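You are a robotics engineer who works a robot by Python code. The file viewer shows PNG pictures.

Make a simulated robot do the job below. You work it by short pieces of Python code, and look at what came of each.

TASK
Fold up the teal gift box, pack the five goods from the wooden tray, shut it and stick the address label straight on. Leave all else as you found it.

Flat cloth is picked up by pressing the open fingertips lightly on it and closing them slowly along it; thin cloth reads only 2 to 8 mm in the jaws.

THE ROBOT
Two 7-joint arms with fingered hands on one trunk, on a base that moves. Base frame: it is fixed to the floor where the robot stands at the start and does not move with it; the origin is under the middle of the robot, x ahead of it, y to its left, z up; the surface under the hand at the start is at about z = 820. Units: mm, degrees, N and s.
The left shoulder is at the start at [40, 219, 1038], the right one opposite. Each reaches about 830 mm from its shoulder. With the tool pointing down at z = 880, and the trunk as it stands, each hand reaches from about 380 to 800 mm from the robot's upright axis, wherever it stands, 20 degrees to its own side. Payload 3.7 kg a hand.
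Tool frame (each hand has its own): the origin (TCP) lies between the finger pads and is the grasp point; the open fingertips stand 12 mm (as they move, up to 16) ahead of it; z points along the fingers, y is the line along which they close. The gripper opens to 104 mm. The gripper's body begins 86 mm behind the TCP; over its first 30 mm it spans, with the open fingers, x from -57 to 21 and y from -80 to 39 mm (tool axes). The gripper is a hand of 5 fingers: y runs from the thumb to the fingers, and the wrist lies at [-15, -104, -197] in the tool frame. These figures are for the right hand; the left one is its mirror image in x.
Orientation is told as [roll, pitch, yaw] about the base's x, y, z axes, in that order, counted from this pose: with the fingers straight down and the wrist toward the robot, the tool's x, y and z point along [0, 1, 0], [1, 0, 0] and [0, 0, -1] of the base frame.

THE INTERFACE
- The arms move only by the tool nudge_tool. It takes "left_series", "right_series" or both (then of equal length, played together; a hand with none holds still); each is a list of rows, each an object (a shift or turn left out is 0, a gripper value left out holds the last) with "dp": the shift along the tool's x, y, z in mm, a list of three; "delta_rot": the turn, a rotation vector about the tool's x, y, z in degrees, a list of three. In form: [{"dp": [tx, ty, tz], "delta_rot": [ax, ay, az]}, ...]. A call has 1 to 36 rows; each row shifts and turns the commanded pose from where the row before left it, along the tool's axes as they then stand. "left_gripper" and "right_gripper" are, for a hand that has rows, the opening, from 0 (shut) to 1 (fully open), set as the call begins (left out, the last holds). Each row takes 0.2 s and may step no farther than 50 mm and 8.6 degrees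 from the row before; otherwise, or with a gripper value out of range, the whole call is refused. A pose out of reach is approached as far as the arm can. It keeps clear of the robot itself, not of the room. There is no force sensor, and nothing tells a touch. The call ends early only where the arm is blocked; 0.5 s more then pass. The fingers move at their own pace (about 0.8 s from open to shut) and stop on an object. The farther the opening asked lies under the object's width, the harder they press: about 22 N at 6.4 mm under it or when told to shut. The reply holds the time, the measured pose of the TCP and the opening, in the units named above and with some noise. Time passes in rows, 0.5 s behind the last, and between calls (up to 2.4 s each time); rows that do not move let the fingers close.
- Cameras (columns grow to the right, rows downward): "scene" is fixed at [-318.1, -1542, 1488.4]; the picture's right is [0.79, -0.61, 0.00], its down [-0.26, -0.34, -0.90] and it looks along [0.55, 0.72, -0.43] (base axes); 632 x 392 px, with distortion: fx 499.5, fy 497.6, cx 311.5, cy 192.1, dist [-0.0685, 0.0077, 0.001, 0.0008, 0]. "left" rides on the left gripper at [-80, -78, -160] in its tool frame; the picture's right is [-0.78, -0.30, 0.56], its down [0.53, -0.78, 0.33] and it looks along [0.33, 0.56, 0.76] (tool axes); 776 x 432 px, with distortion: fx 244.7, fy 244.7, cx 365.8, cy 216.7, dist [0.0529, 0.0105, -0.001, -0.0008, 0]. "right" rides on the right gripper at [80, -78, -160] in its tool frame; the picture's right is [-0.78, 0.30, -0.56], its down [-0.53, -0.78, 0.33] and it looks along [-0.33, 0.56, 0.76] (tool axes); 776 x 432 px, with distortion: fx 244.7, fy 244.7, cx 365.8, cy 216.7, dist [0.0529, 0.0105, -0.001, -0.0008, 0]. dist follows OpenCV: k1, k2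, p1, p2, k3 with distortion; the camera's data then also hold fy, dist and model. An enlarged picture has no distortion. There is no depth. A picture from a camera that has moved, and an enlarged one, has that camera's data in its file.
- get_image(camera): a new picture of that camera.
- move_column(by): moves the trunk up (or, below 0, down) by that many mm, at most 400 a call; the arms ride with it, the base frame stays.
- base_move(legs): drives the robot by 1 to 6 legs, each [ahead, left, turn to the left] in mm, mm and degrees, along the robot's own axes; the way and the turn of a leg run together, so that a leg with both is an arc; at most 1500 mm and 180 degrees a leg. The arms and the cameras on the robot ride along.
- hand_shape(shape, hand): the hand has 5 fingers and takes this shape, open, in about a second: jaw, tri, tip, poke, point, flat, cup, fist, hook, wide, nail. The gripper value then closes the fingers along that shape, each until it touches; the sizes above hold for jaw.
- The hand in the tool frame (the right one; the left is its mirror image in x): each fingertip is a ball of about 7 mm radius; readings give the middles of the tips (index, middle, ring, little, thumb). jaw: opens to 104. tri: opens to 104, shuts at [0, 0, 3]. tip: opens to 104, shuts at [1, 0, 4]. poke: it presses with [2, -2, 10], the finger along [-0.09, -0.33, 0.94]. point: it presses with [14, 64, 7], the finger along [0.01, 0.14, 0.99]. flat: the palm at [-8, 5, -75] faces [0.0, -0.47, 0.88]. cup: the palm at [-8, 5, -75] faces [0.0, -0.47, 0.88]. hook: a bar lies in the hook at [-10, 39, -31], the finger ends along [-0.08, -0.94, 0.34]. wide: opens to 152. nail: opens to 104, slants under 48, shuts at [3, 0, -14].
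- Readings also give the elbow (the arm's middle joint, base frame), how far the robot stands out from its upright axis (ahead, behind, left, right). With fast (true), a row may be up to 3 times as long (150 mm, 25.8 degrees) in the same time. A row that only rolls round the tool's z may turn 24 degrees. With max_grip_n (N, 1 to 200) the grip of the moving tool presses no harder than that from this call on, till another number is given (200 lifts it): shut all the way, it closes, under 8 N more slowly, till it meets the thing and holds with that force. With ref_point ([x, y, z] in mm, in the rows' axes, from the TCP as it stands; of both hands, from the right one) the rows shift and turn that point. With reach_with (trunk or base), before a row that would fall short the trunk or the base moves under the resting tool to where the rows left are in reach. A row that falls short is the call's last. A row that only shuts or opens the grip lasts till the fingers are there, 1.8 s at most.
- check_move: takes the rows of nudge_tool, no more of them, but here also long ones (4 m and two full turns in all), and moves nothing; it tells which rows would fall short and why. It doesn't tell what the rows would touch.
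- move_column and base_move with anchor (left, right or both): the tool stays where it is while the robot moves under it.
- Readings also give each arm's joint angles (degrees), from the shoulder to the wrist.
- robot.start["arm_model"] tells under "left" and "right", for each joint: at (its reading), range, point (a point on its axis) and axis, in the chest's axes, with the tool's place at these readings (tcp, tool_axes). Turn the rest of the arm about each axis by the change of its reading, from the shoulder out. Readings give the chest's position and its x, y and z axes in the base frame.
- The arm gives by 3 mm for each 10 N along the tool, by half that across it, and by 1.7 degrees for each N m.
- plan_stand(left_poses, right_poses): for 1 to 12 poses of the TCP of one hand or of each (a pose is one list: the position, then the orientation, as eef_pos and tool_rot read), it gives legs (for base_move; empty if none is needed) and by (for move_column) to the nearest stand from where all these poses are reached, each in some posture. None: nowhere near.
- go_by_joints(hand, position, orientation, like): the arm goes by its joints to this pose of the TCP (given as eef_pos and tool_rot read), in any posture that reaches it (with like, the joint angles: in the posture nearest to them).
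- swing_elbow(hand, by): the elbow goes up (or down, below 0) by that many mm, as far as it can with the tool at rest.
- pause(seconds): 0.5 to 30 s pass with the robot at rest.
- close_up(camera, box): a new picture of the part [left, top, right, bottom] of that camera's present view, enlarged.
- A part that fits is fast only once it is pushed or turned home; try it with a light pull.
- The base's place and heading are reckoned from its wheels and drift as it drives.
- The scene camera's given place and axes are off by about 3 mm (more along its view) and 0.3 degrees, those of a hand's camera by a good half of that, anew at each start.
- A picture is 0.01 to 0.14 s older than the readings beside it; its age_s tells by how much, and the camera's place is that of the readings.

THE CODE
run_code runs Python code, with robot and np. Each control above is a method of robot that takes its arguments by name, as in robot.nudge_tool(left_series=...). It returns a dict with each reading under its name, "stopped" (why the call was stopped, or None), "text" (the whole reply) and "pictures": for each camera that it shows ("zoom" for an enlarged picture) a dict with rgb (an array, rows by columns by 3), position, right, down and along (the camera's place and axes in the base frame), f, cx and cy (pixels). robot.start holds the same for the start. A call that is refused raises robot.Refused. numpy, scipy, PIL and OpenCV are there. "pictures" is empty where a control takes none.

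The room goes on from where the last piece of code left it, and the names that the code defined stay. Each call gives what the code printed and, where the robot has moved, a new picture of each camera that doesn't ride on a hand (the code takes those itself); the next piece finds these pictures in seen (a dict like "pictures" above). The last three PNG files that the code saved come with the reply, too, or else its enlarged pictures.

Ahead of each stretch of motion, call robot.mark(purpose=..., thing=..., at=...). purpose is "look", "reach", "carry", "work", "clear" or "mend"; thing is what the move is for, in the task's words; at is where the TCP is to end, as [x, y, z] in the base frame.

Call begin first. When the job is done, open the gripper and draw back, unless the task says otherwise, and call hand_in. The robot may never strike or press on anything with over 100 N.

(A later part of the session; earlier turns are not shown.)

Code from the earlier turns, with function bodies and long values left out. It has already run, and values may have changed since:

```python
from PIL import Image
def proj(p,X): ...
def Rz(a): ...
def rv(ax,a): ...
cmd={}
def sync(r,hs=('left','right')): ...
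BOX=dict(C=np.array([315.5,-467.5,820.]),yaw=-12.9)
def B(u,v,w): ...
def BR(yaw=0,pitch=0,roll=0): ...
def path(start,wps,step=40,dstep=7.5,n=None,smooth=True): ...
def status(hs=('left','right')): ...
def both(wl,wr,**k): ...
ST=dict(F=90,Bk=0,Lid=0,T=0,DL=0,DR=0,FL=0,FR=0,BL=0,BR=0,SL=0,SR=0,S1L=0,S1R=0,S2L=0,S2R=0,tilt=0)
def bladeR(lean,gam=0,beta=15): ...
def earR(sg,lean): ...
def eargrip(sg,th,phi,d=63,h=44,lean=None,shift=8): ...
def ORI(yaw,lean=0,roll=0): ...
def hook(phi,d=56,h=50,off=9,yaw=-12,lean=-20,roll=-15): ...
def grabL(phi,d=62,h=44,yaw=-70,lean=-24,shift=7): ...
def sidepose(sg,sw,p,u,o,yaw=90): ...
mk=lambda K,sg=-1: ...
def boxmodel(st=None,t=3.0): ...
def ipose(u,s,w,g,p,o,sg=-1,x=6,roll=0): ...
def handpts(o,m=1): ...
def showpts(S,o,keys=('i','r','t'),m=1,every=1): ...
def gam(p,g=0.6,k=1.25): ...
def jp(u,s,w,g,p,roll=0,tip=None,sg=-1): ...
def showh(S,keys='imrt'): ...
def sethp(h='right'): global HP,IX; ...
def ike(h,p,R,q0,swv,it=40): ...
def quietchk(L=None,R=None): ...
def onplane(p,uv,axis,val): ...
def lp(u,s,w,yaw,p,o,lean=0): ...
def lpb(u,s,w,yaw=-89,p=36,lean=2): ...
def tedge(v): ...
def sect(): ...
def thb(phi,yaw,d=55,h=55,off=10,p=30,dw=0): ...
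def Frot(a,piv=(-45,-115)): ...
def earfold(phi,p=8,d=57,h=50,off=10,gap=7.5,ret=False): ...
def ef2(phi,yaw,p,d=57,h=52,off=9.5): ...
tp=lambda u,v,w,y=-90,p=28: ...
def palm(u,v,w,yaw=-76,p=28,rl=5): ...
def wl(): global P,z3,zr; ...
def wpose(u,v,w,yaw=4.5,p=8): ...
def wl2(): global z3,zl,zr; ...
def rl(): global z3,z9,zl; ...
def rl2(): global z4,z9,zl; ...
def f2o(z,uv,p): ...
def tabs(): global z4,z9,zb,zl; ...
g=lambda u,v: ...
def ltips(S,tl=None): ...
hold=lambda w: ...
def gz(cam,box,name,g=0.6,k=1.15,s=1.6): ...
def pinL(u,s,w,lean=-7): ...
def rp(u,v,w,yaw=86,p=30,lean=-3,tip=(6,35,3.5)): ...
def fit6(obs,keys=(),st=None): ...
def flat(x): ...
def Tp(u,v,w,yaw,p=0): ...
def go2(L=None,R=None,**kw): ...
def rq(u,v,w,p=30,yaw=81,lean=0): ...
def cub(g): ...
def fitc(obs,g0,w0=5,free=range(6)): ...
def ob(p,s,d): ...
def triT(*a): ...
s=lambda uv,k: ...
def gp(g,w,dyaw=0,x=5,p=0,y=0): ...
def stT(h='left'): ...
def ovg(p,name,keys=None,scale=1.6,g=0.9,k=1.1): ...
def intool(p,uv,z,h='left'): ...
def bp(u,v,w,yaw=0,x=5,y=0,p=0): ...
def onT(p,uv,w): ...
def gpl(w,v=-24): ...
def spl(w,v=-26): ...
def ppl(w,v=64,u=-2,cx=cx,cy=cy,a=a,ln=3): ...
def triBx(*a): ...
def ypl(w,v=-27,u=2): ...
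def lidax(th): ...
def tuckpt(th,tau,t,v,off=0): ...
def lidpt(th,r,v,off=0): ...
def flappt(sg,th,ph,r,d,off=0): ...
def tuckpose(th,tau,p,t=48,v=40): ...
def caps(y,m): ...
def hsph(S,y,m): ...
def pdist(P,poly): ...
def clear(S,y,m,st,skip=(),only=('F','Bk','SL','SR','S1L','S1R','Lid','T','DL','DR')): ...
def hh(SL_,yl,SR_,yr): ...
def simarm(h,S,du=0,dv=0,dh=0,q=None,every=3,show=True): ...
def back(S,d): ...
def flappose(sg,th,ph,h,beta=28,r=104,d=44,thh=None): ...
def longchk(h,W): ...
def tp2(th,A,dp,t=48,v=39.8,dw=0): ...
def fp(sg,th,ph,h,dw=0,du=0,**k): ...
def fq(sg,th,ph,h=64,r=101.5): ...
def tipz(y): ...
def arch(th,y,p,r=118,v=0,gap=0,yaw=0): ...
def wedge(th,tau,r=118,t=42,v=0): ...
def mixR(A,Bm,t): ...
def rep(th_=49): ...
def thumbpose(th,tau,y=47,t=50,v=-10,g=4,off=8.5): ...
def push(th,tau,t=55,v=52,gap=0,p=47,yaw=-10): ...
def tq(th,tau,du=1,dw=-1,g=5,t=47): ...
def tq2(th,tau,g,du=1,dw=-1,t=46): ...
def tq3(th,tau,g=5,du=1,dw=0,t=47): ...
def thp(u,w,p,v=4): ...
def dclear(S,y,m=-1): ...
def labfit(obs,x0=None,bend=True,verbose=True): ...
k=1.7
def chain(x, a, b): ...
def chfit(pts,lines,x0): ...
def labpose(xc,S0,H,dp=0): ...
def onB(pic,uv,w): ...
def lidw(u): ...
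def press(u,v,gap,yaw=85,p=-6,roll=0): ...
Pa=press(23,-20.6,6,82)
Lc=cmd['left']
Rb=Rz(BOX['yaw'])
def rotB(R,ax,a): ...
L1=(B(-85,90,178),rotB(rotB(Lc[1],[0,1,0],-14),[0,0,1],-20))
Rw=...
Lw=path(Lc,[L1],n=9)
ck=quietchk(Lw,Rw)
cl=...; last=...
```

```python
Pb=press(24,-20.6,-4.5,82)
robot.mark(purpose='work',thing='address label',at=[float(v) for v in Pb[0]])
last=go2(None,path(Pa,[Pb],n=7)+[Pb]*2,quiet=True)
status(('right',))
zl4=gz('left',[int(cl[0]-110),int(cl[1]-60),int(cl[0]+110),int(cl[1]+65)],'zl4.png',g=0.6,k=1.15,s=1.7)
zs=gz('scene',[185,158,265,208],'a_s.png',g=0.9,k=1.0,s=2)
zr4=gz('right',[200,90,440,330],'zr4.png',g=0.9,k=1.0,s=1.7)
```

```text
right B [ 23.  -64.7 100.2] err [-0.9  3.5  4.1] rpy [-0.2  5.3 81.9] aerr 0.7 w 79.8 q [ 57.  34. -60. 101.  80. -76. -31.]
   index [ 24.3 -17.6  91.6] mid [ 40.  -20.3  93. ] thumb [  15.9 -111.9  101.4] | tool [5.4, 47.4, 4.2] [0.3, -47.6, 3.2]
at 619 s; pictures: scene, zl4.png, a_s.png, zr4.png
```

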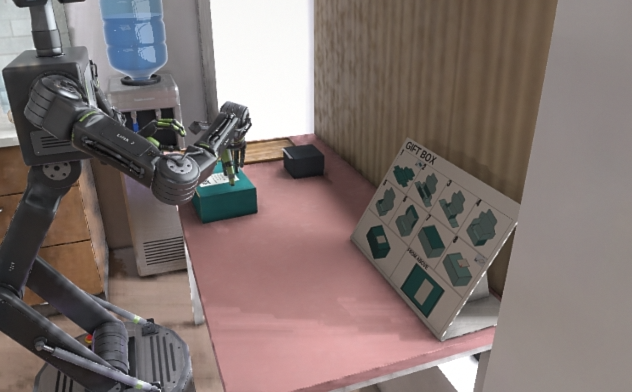

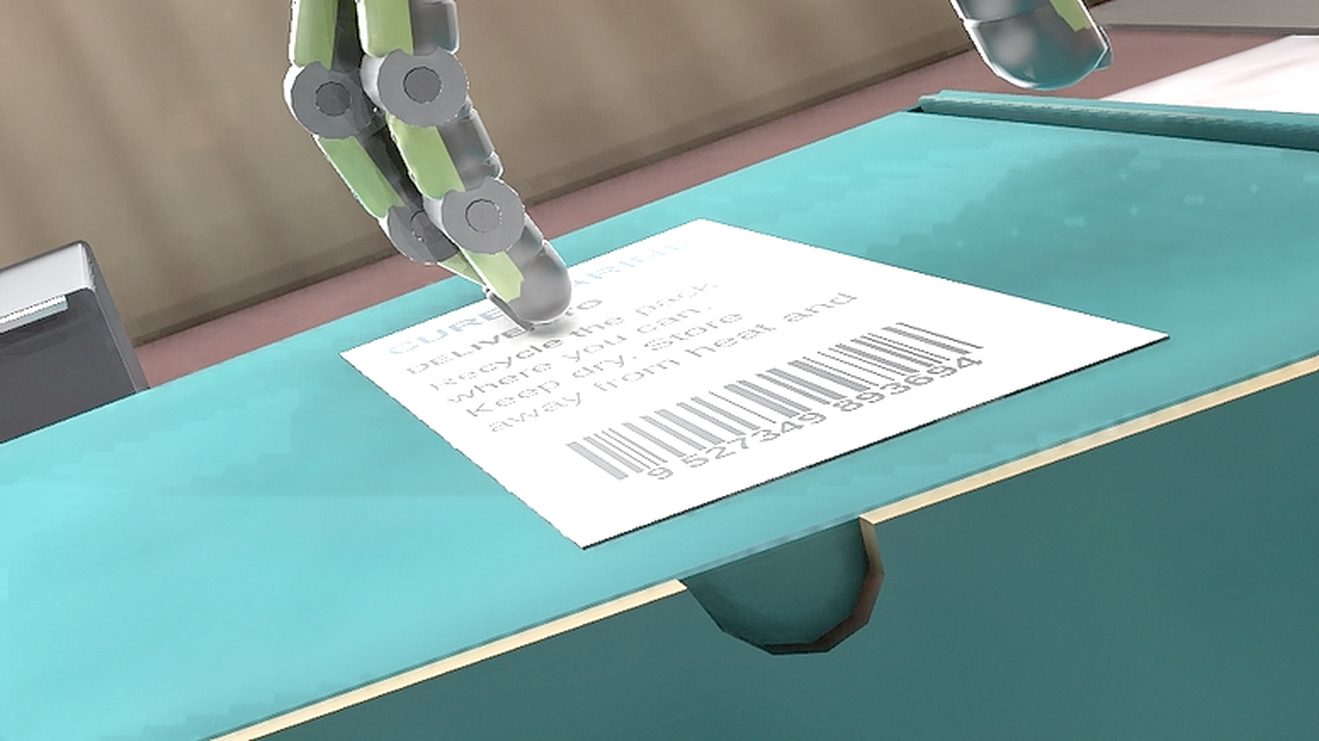

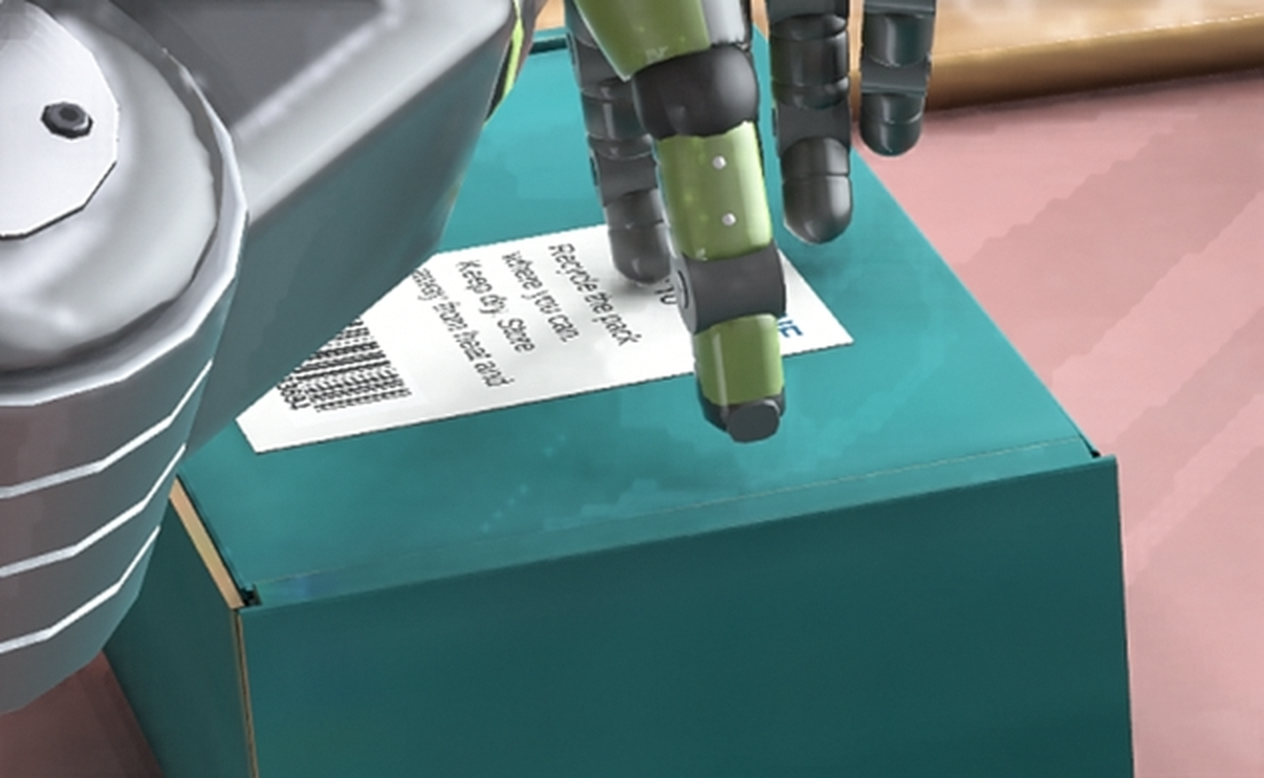

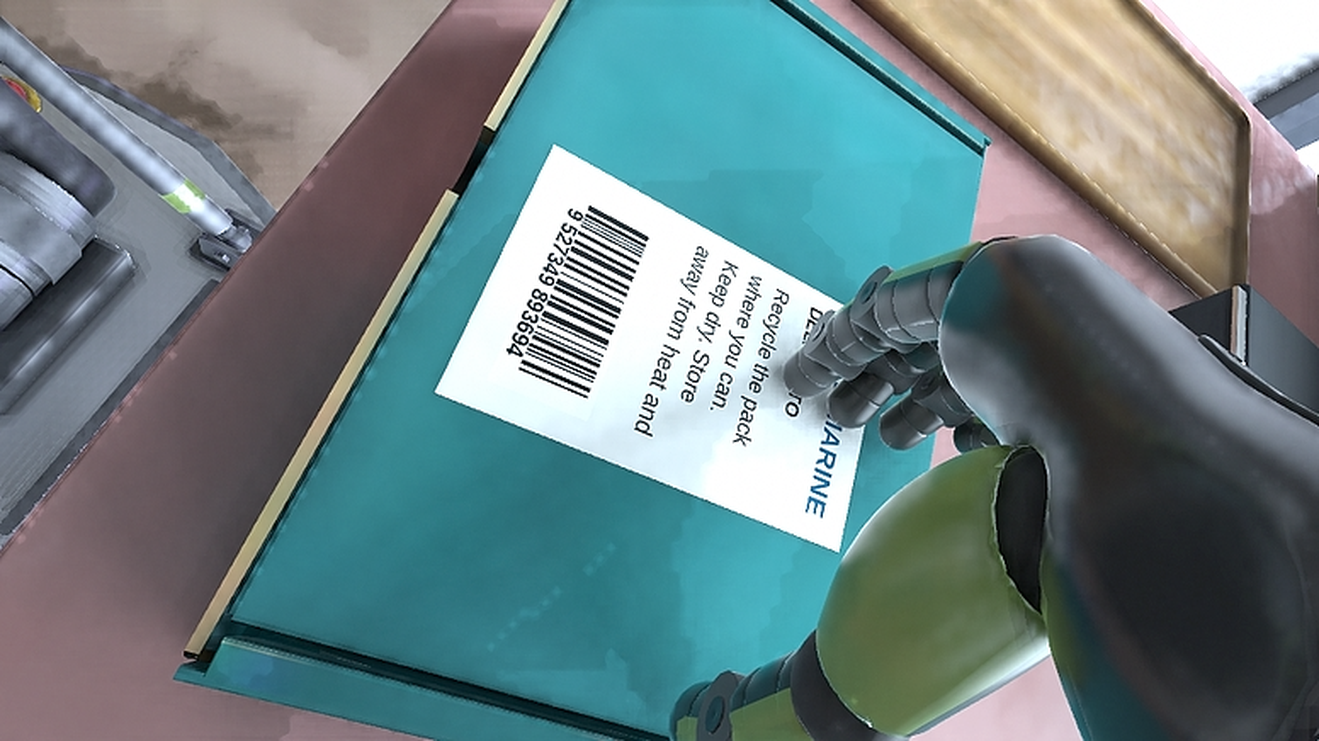

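```python
Pc=press(-12,-22.5,-5,82); Pe=press(-53,-22.5,-5,82)
robot.mark(purpose='work',thing='address label',at=[float(v) for v in Pe[0]])
last=go2(None,path(Pb,[Pc],step=5),quiet=True)
status(('right',))
zl4=gz('left',[int(cl[0]-110),int(cl[1]-60),int(cl[0]+110),int(cl[1]+65)],'zl4.png',g=0.6,k=1.15,s=1.7)
```

```text
right B [-11.1 -66.2  98.3] err [1.1 3.8 3.2] rpy [-0.5  5.3 81.5] aerr 1.0 w 80.4 q [ 54.  38. -60. 110.  78. -75. -26.]
   index [ -9.4 -19.1  89.7] mid [  7.  -21.8  90.1] thumb [ -18.4 -113.3   99.5] | tool [5.4, 47.4, 4.2] [0.3, -47.6, 3.2]
at 621 s; pictures: scene, zl4.png
```

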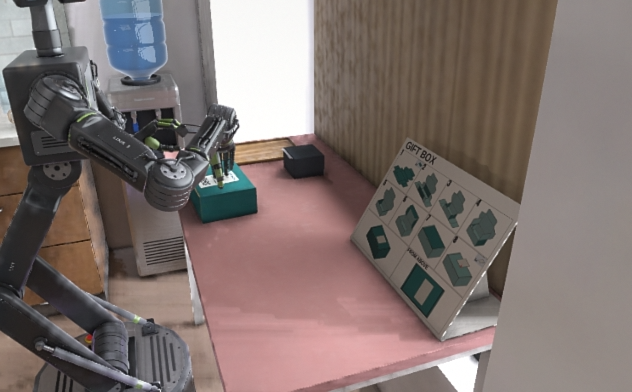

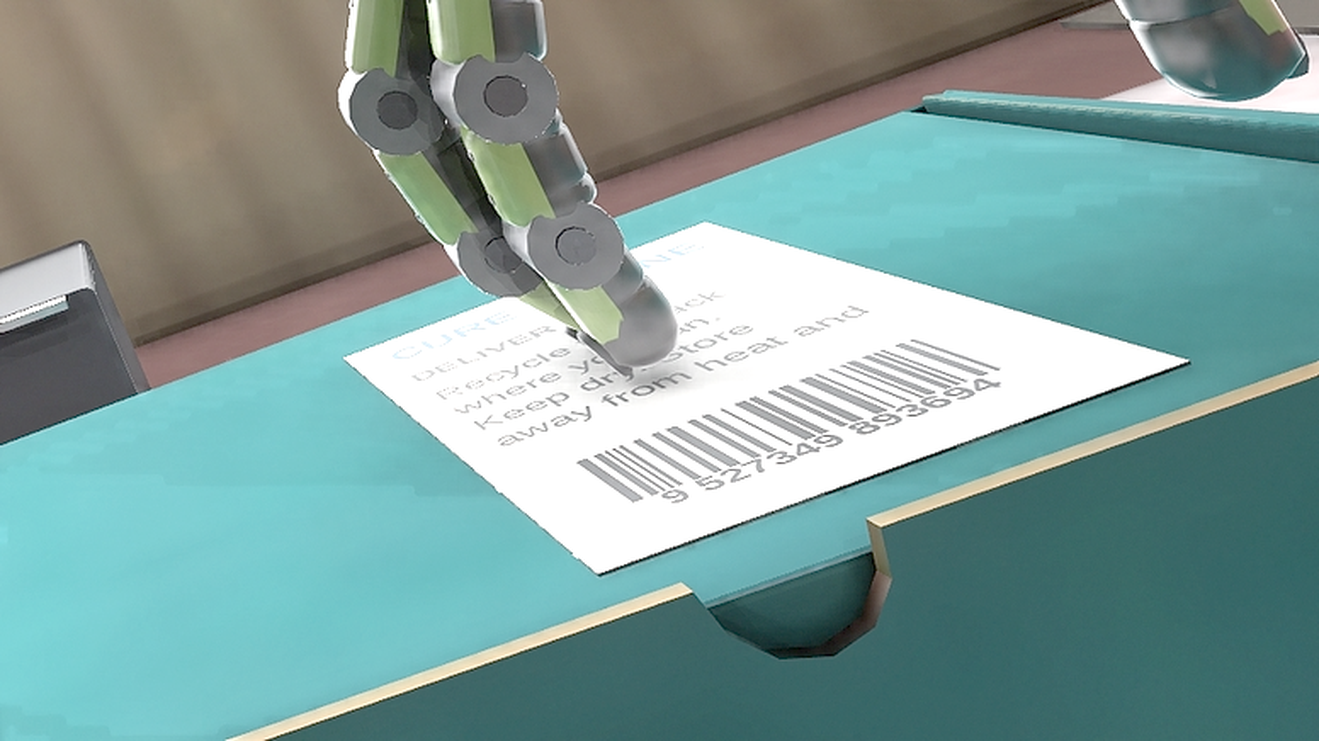

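```python
Pe=press(-53,-23.5,-5.5,82)
last=go2(None,path(Pc,[Pe],step=5)+[Pe],quiet=True)
status(('right',))
zl4=gz('left',[int(cl[0]-110),int(cl[1]-60),int(cl[0]+110),int(cl[1]+65)],'zl4.png',g=0.6,k=1.15,s=1.7)
zr4=gz('right',[220,110,460,350],'zr4.png',g=0.9,k=1.0,s=1.7)
```

```text
right B [-52.2 -68.   97.2] err [0.9 3.1 3.1] rpy [-0.7  5.3 81.4] aerr 1.1 w 80.7 q [ 51.  42. -60. 119.  76. -74. -20.]
   index [-50.5 -20.9  88.6] mid [-34.2 -22.7  89. ] thumb [ -59.7 -115.1   98.4] | tool [5.4, 47.4, 4.2] [0.3, -47.6, 3.2]
at 623 s; pictures: scene, zl4.png, zr4.png
```

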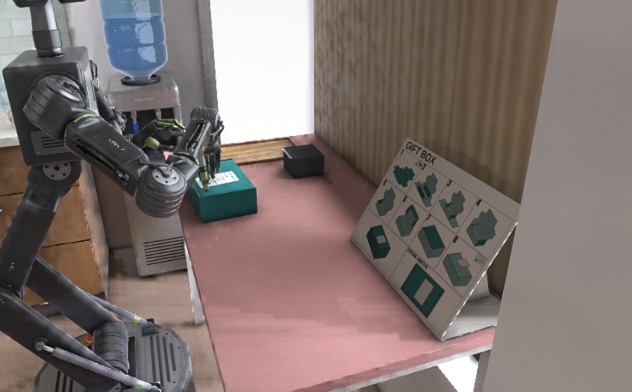

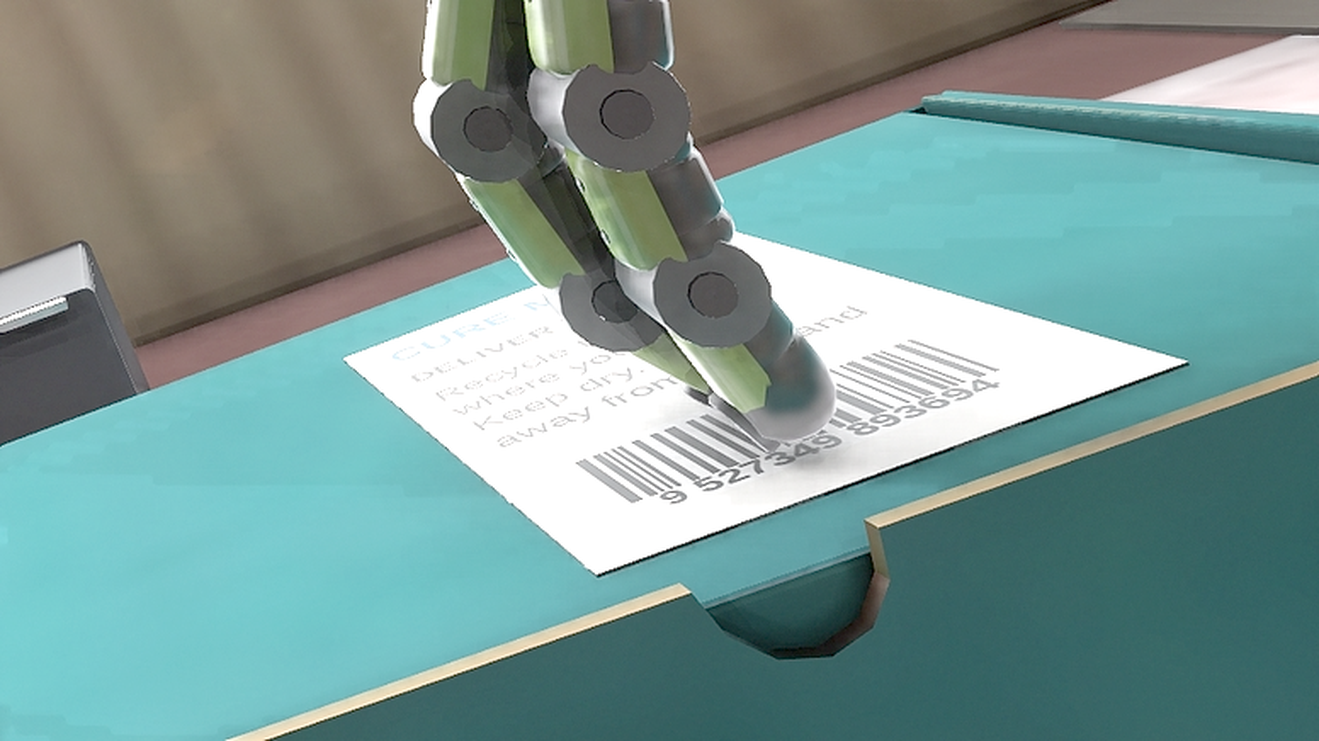

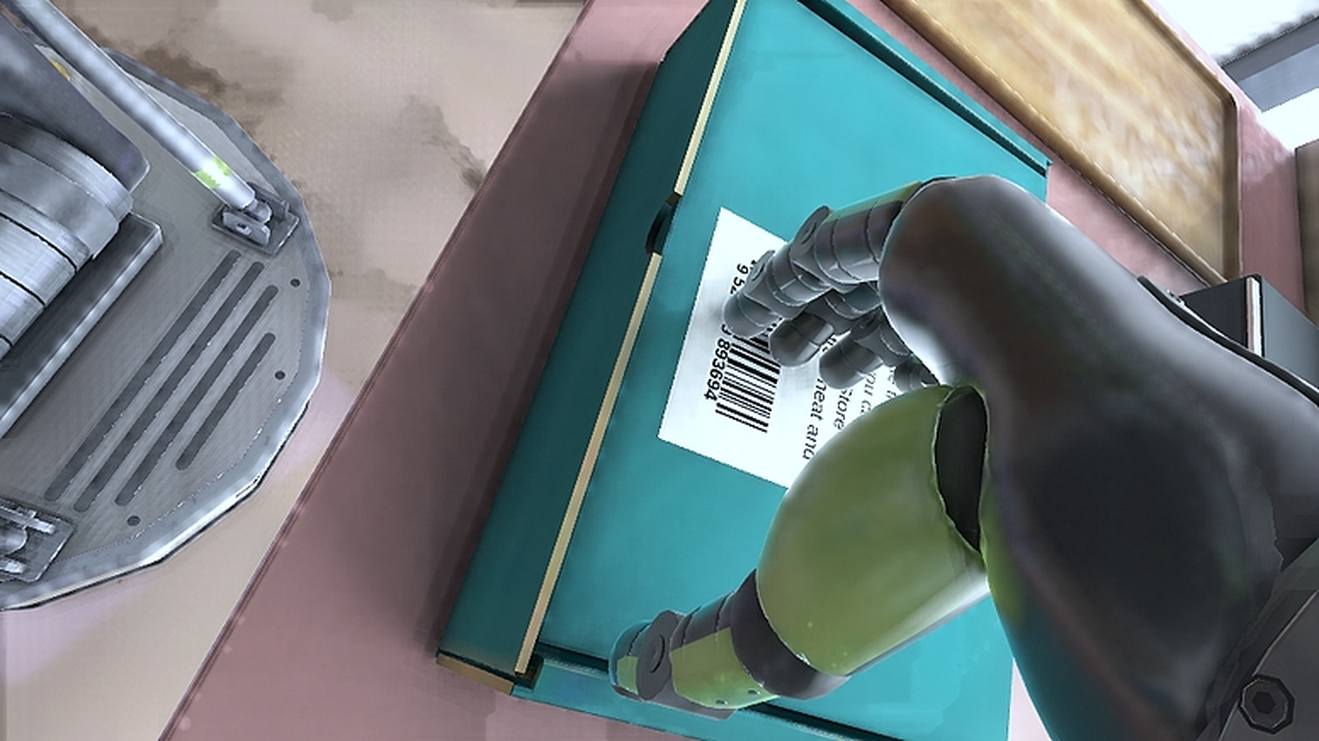

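```python
g_=-6.3
wps=[press(-52,-8,g_,82),press(-45,2,g_,82),press(-10,3,g_,82),press(22,2,-5.5,82),press(29,-8,-5.3,82),press(29,-38,-5.3,82),press(22,-48,-5.5,82),press(-10,-49,g_,82),press(-52,-49,g_,82)]
Rw=path(Pe,wps,step=10)
print(len(Rw),min(hh(cmd['left'],22,S,48) for S in Rw),min(clear(S,48,1,ST,skip=('Lid',))[0] for S in Rw))
ck=quietchk(None,Rw); print(ck)
if ck.startswith('every'):
    robot.mark(purpose='work',thing='address label',at=[float(v) for v in Rw[-1][0]])
    last=go2(None,Rw,quiet=True)
    status(('right',))
    zl4=gz('left',[int(cl[0]-110),int(cl[1]-60),int(cl[0]+110),int(cl[1]+65)],'zl4.png',g=0.6,k=1.15,s=1.7)
    zr4=gz('right',[220,90,460,330],'zr4.png',g=0.9,k=1.0,s=1.7)
```

```text
23 (76, 'f', 'p') (-6, 'DR', 't')
every row is in reach
right B [-51.1 -93.9  97.7] err [1.  2.7 4.4] rpy [-0.7  5.2 81.4] aerr 1.2 w 81.1 q [ 51.  46. -59. 119.  79. -73. -24.]
   index [-49.4 -46.8  89.2] mid [-33.1 -47.1  90.2] thumb [ -58.6 -141.    98.8] | tool [5.4, 47.4, 4.2] [0.3, -47.6, 3.2]
at 628 s; pictures: scene, zl4.png, zr4.png
```

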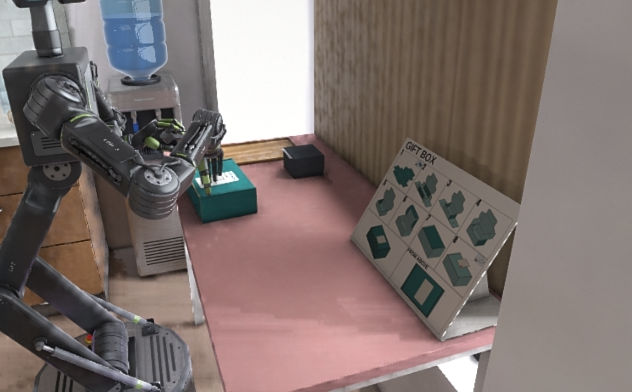

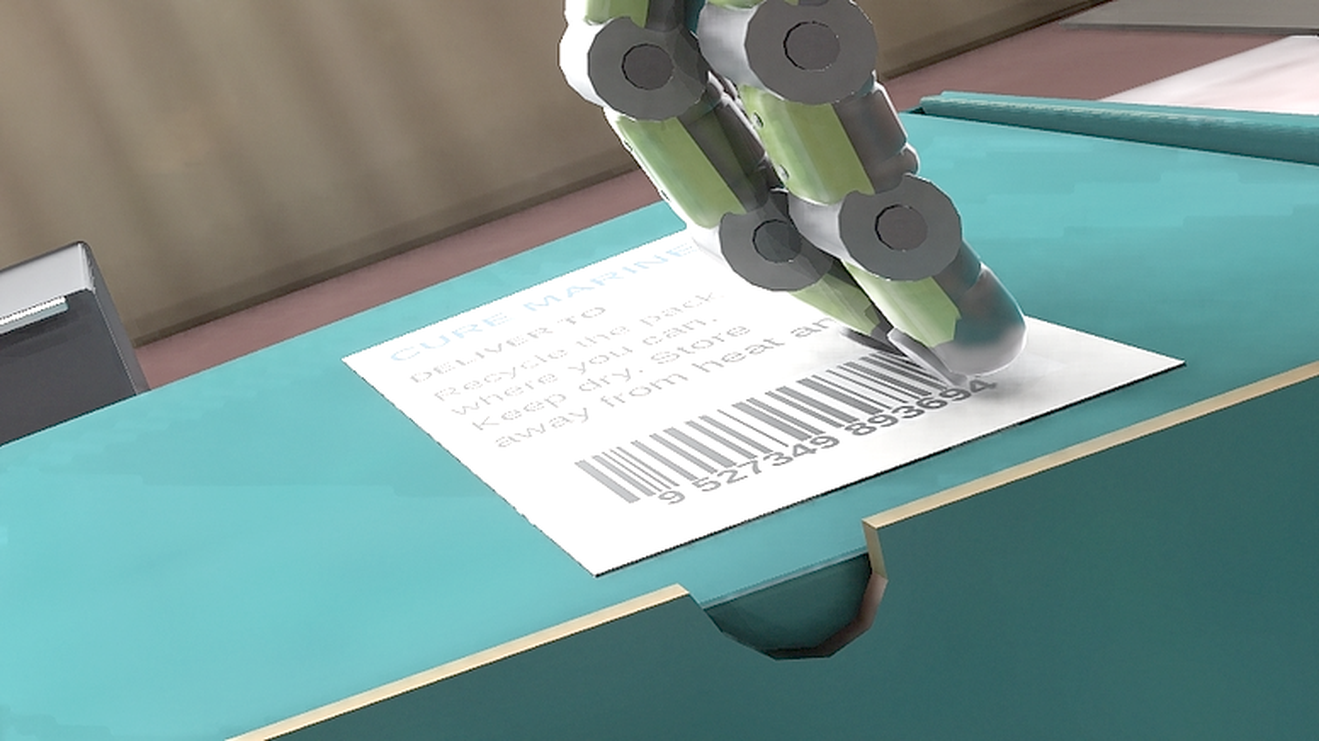

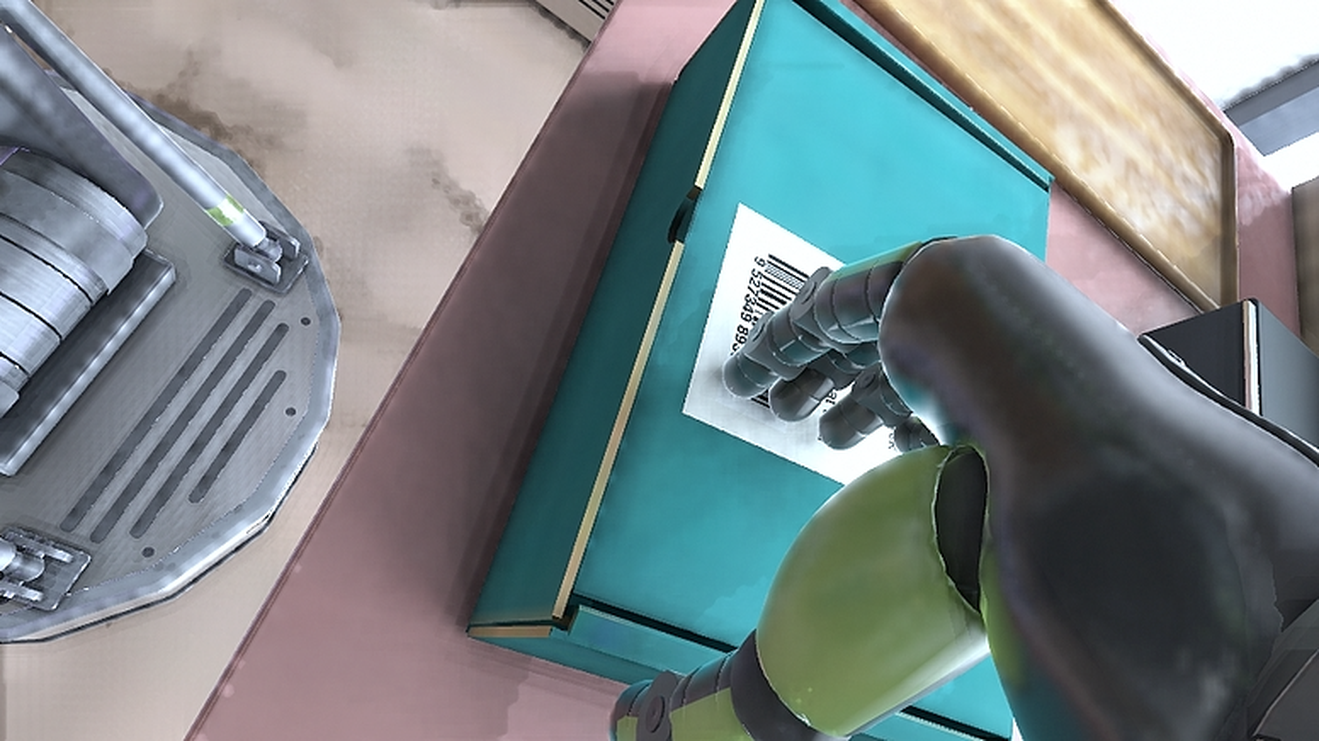

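```python
ST['Lid']=91.5; ST['T']=89
Rend=(B(15,-200,175),BR(72,-12))
robot.mark(purpose='clear',thing='address label',at=[float(v) for v in Rend[0]])
Rw=[press(-52,-49,0,82),press(-52,-49,8,82)]+path(press(-52,-49,8,82),[press(-42,-65,38,80,-2),Rend],step=25,dstep=6)
ck=quietchk(None,Rw); print(ck,len(Rw))
if ck.startswith('every'):
    last=go2(None,Rw,quiet=True)
    status(('right',))
    zl4=gz('left',[int(cl[0]-110),int(cl[1]-60),int(cl[0]+110),int(cl[1]+65)],'zl4.png',g=0.6,k=1.15,s=1.7)
    pr=robot.get_image(camera='right')['pictures']['right']; cr=proj(pr,B(0,-15,70))
    zr4=gz('right',[int(cr[0]-100),int(cr[1]-95),int(cr[0]+100),int(cr[1]+95)],'zr4.png',g=0.9,k=1.0,s=1.7)
    zs=gz('scene',[180,150,270,228],'a_s.png',g=0.8,k=1.0,s=2)
```

```text
every row is in reach 8
right B [  14.7 -199.5  175.7] err [-0.3  0.5  0.7] rpy [ -0.1 -12.   71.9] aerr 0.2 w 80.1 q [ 47.  60. -41. 105. 106. -68. -45.]
   index [  24.3 -153.   181.4] mid [  39.7 -158.4  181.6] thumb [   0.2 -243.1  162.7] | tool [5.4, 47.4, 4.2] [0.3, -47.6, 3.2]
at 630 s; pictures: scene, zl4.png, zr4.png, a_s.png
```

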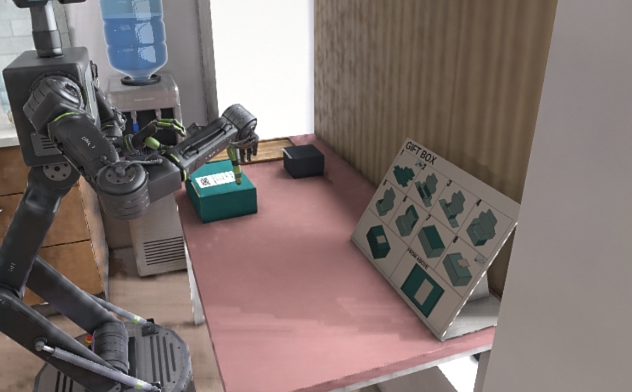

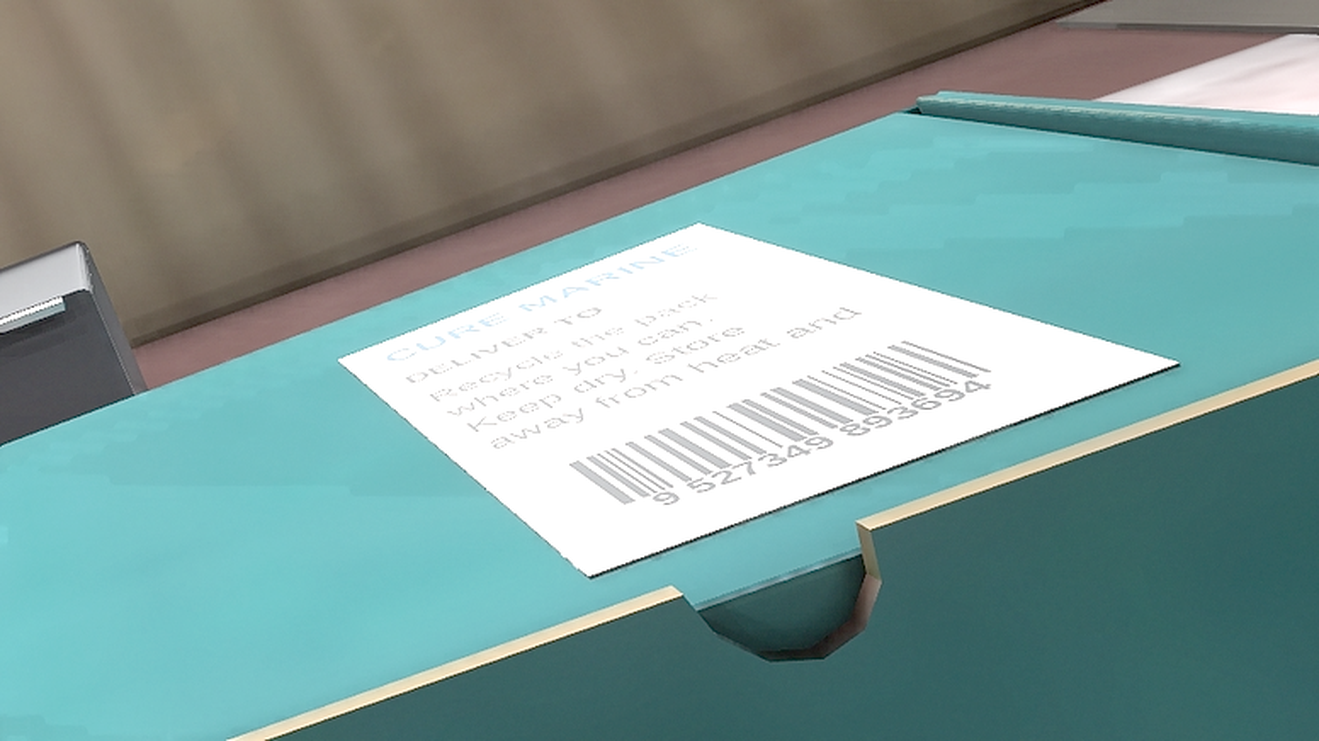

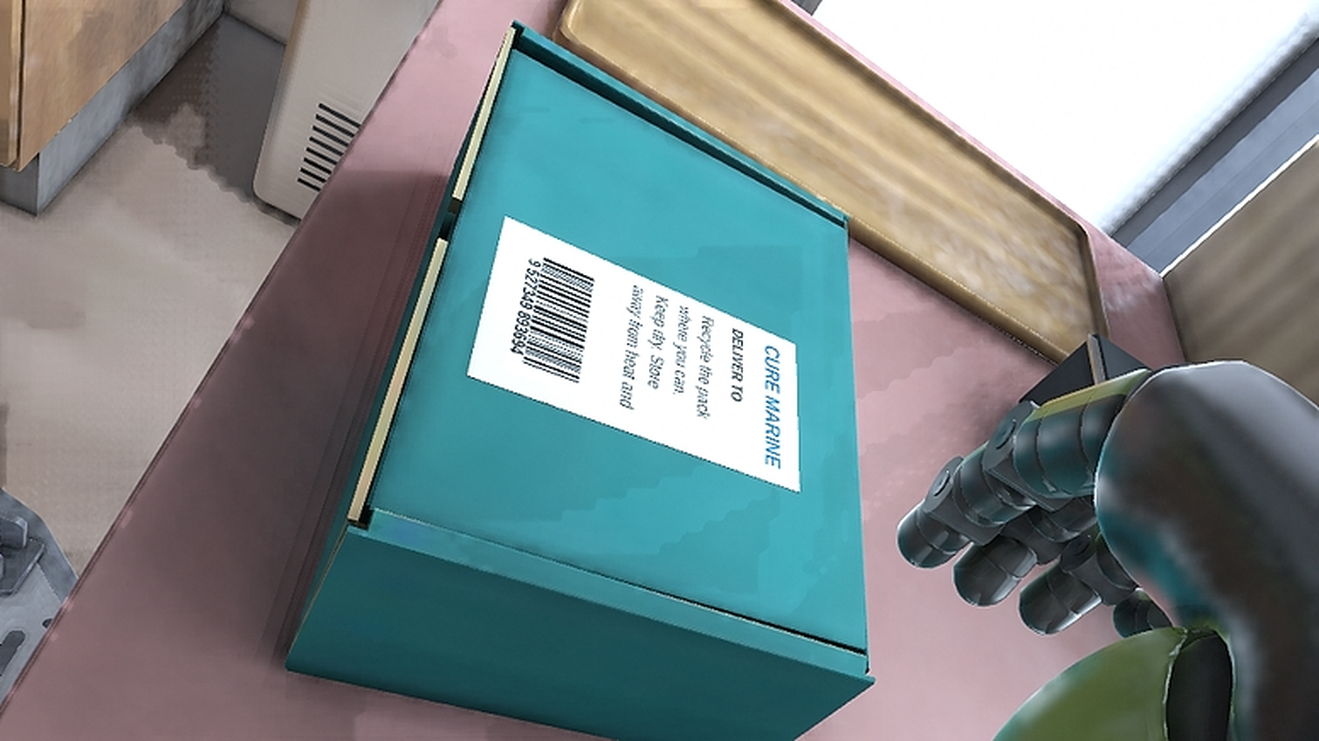

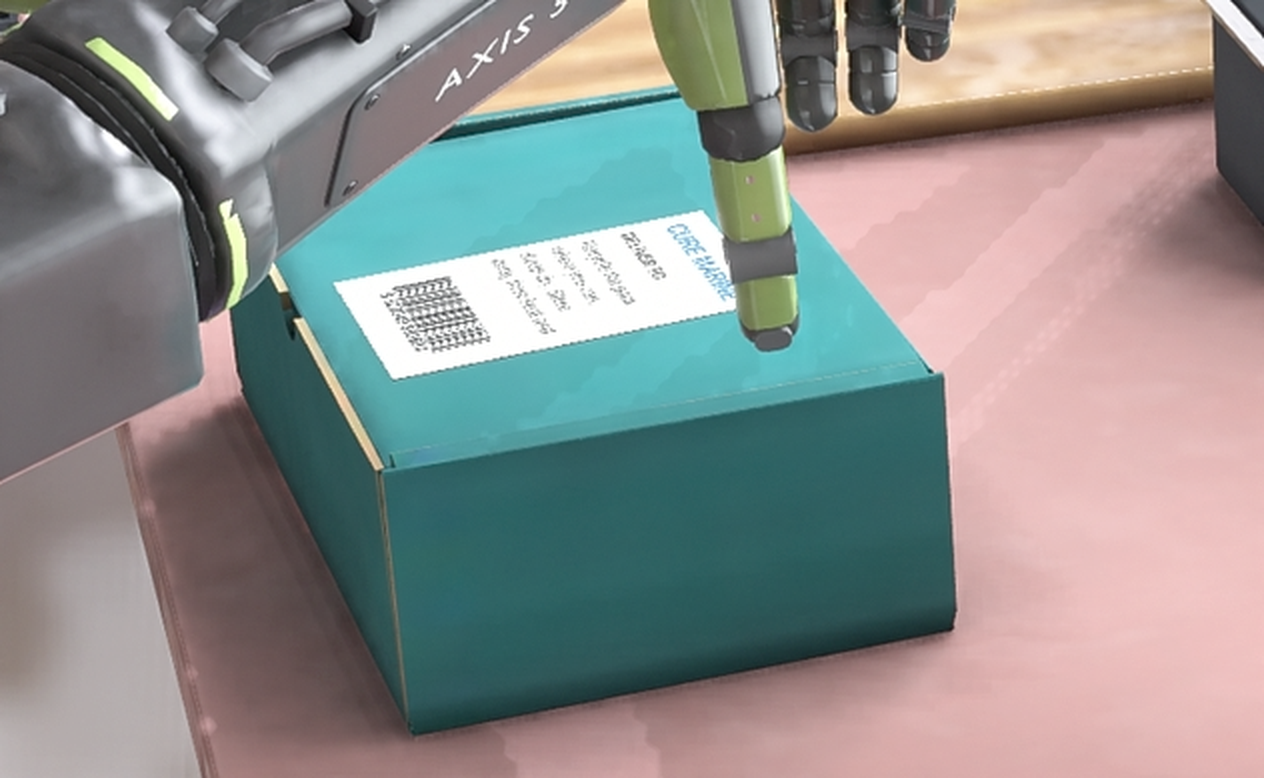

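```python
Q={}
for n,a,b in [('nearR',(1179,365),(468,376)),('nearL',(590,576),(506,217)),('farL',(338,360),(795,343)),('farR',(699,223),(800,492))]:
    Q[n],e=triBx((zl4,s(a,k)),(zr4,s(b,k))); print(n,Q[n],e)
lw=lambda uv,w: onB(zr4,s(uv,k),w)
bl,br=lw((848,230),83.5),lw((866,648),83.5); rf,rb=lw((350,527),84),lw((873,681),84); lf,lb=lw((515,22),85),lw((848,217),85)
C={n:lw(uv,w) for n,uv,w in [('nearR',(468,376),80.5),('nearL',(506,217),80.5),('farL',(795,343),83),('farR',(800,492),83)]}
print('back',bl,br,'right wall',rf,rb,'left wall',lf,lb); print(C)
an=lambda a,b: np.degrees(np.arctan2(b[1]-a[1],b[0]-a[0]))
print('box',an(rf,rb),an(lf,lb),an(br,bl)-90,'label',an(C['nearR'],C['farR']),an(C['nearL'],C['farL']),an(C['farR'],C['farL'])-90,an(C['nearR'],C['nearL'])-90)
print('label centre',np.mean(list(C.values()),0),'box centre',np.mean([rf,rb,lf,lb],0))
zr5=gz('right',[int(cr[0]-70),int(cr[1]+10),int(cr[0]+10),int(cr[1]+75)],'zr5.png',g=0.7,k=1.1,s=1.4)
zr6=gz('right',[int(cr[0]-55),int(cr[1]-100),int(cr[0]+60),int(cr[1]-30)],'zr6.png',g=0.7,k=1.1,s=1.4)
pl=robot.get_image(camera='left')['pictures']['left']
Image.fromarray(np.clip(255*(pl['rgb']/255.)**0.7,0,255).astype(np.uint8)).resize((1552,864),Image.LANCZOS).save('a_l.png')
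```

```text
nearR [-60.1 -59.1  80. ] [0.7, 0.7]
nearL [-60.7  17.1  79.7] [0.7, 0.7]
farL [53.  19.  83.2] [0.8, 0.8]
farR [ 54.4 -57.6  83.5] [0.8, 0.8]
back [ 82.5 112.1  83.5] [  79.4 -115.8   83.5] right wall [ -78.6 -125.4   84. ] [  81.2 -128.2   84. ] left wall [-75.8 120.6  85. ] [ 81.8 119.7  85. ]
{'nearR': array([-60.6, -60.3,  80.5]), 'nearL': array([-61.2,  15. ,  80.5]), 'farL': array([52.5, 18.1, 83. ]), 'farR': array([ 54. , -58.1,  83. ])}
box -1.0038283328985793 -0.3271931536802141 -0.7793153272230455 label 1.0997838895717371 1.5617671475374775 1.1277240258586971 0.45653041409904915
label centre [ -3.8 -21.3  81.8] box centre [ 2.2 -3.3 84.5]
at 630 s; pictures: zr5.png, zr6.png, a_l.png
```

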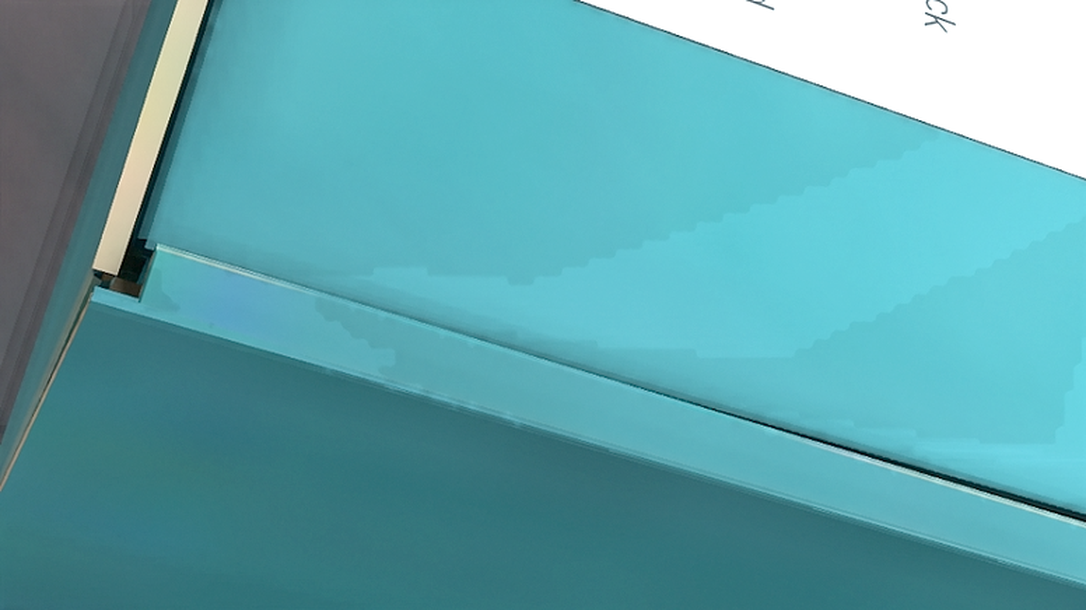

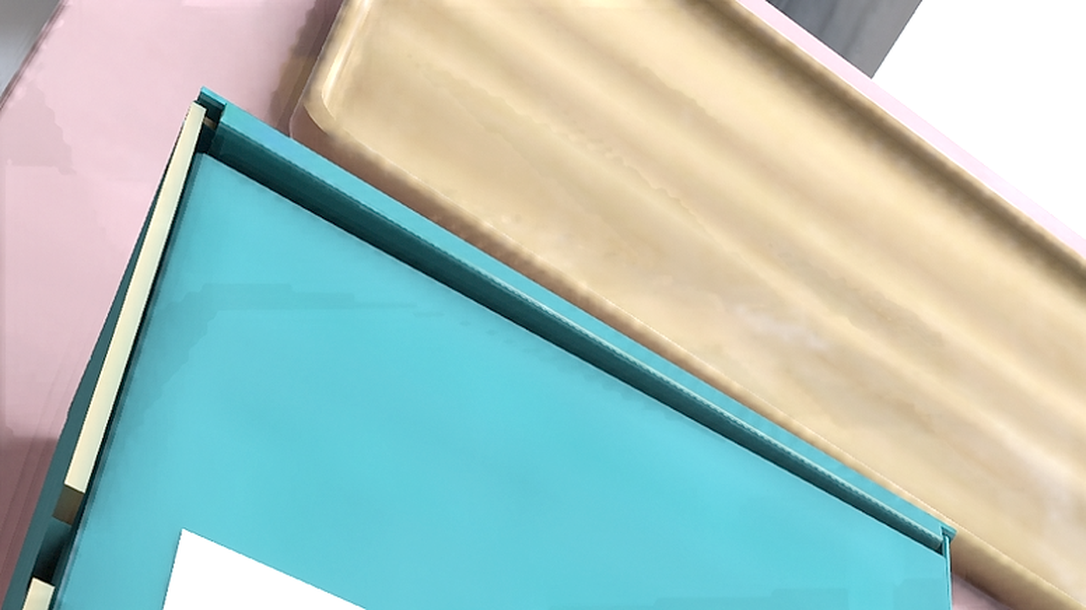

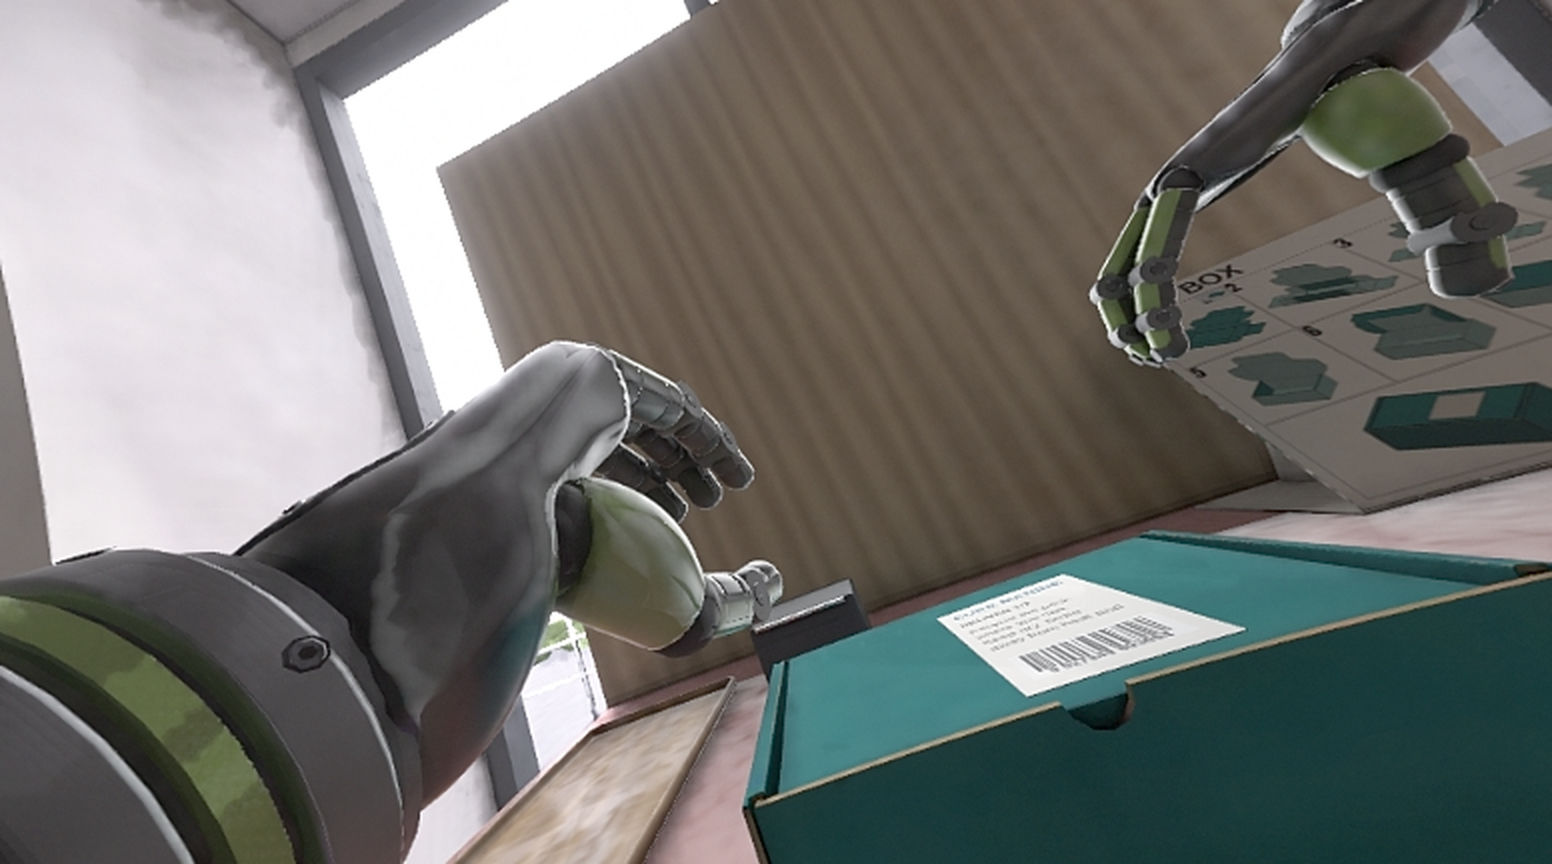

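```python
Lc=cmd['left']; Rc=cmd['right']
Lend=(B(-75,170,250),rotB(Lc[1],[0,1,0],-10)); Rend=(B(10,-260,240),Rc[1])
Lw,Rw=both([Lend],[Rend],step=22,dstep=5)
ck=quietchk(Lw,Rw); print(ck,len(Lw),[clear(S,83,-1,ST)[0] for S in [Lc]+Lw[:2]],clear(Rc,83,1,ST)[0])
if ck.startswith('every') and clear(Lc,83,-1,ST)[0][0]>10:
    robot.mark(purpose='clear',thing='gift box',at=[float(v) for v in Rend[0]])
    last=go2(Lw,Rw,lg=1.0,rg=1.0,quiet=True)
    status()
    pr=robot.get_image(camera='right')['pictures']['right']
    Image.fromarray(pr['rgb']).resize((1552,864),Image.LANCZOS).save('a_r.png')
    zs=gz('scene',[150,110,350,240],'a_s.png',g=0.8,k=1.0,s=2)
```

```text
left hand would fall short: row 5 (row 5: joint 4 at its end (1 is at the shoulder); short by 23.0 mm and 2.0 degrees; no clear posture reaches the last pose from here; it does with the base 0.0 mm ahead and 100.0 to the left; it does with the tool turned by [ 5 [(29, 'F', 't'), (33, 'F', 't'), (41, 'F', 't')] (96, 'S1R', 'f')
at 630 s; pictures: scene
```

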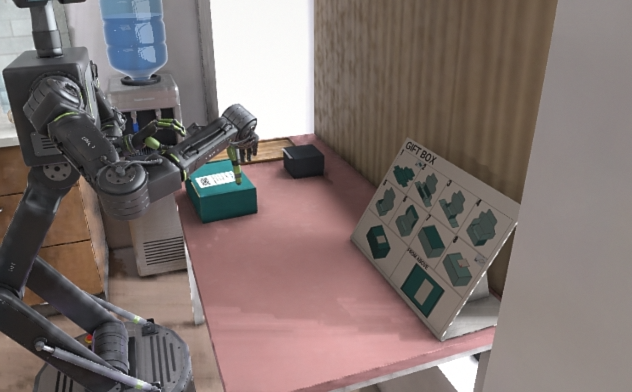

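```python
done=False
for tgt in [(-40,200,260),(-20,200,260),(0,220,260)]:
    Lend=(B(*tgt),rotB(Lc[1],[0,1,0],-8))
    Lw,Rw=both([Lend],[Rend],step=22,dstep=5)
    ck=quietchk(Lw,Rw); cz=min(clear(S,83,-1,ST)[0] for S in [Lc]+Lw); print(tgt,ck[:90],len(Lw),cz)
    if ck.startswith('every') and cz[0]>12:
        robot.mark(purpose='clear',thing='gift box',at=[float(v) for v in Rend[0]])
        last=go2(Lw,Rw,lg=1.0,rg=1.0,quiet=True); done=True; break
if done:
    status()
    pr=robot.get_image(camera='right')['pictures']['right']
    Image.fromarray(pr['rgb']).resize((1552,864),Image.LANCZOS).save('a_r.png')
    zs=gz('scene',[150,110,350,240],'a_s.png',g=0.8,k=1.0,s=2)
```

```text
(-40, 200, 260) left hand would fall short: row 5, 6, 7 (row 5: joint 4 at its end (1 is at the shoulder); 7 (29, 'F', 't')
(-20, 200, 260) every row is in reach 7 (27, 'F', 't')
left B [-19.5 200.3 257.6] err [ 0.5  0.3 -2.4] rpy [-23.9 -75.5   5.2] aerr 0.2 w 152.0 q [ 25.  74. -82. 144. -86. -76. 121.]
   index [-14.6 201.1 340.1] mid [ -7.  216.8 340.3] thumb [-54.4 203.1 181.2] | tool [-6.0, 81.1, -14.6] [-0.3, -82.6, -15.5]
right B [   9.  -257.1  240.5] err [-1.   2.9  0.5] rpy [  0.  -11.8  72. ] aerr 0.2 w 151.9 q [ 52.  65. -36. 100. 114. -78. -49.]
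   index [  26.8 -182.   271.1] mid [  43.8 -185.2  270.6] thumb [ -17.4 -336.9  238.7] | tool [6.4, 81.6, -14.2] [0.4, -82.6, -15.4]
at 633 s; pictures: scene, a_r.png, a_s.png
```

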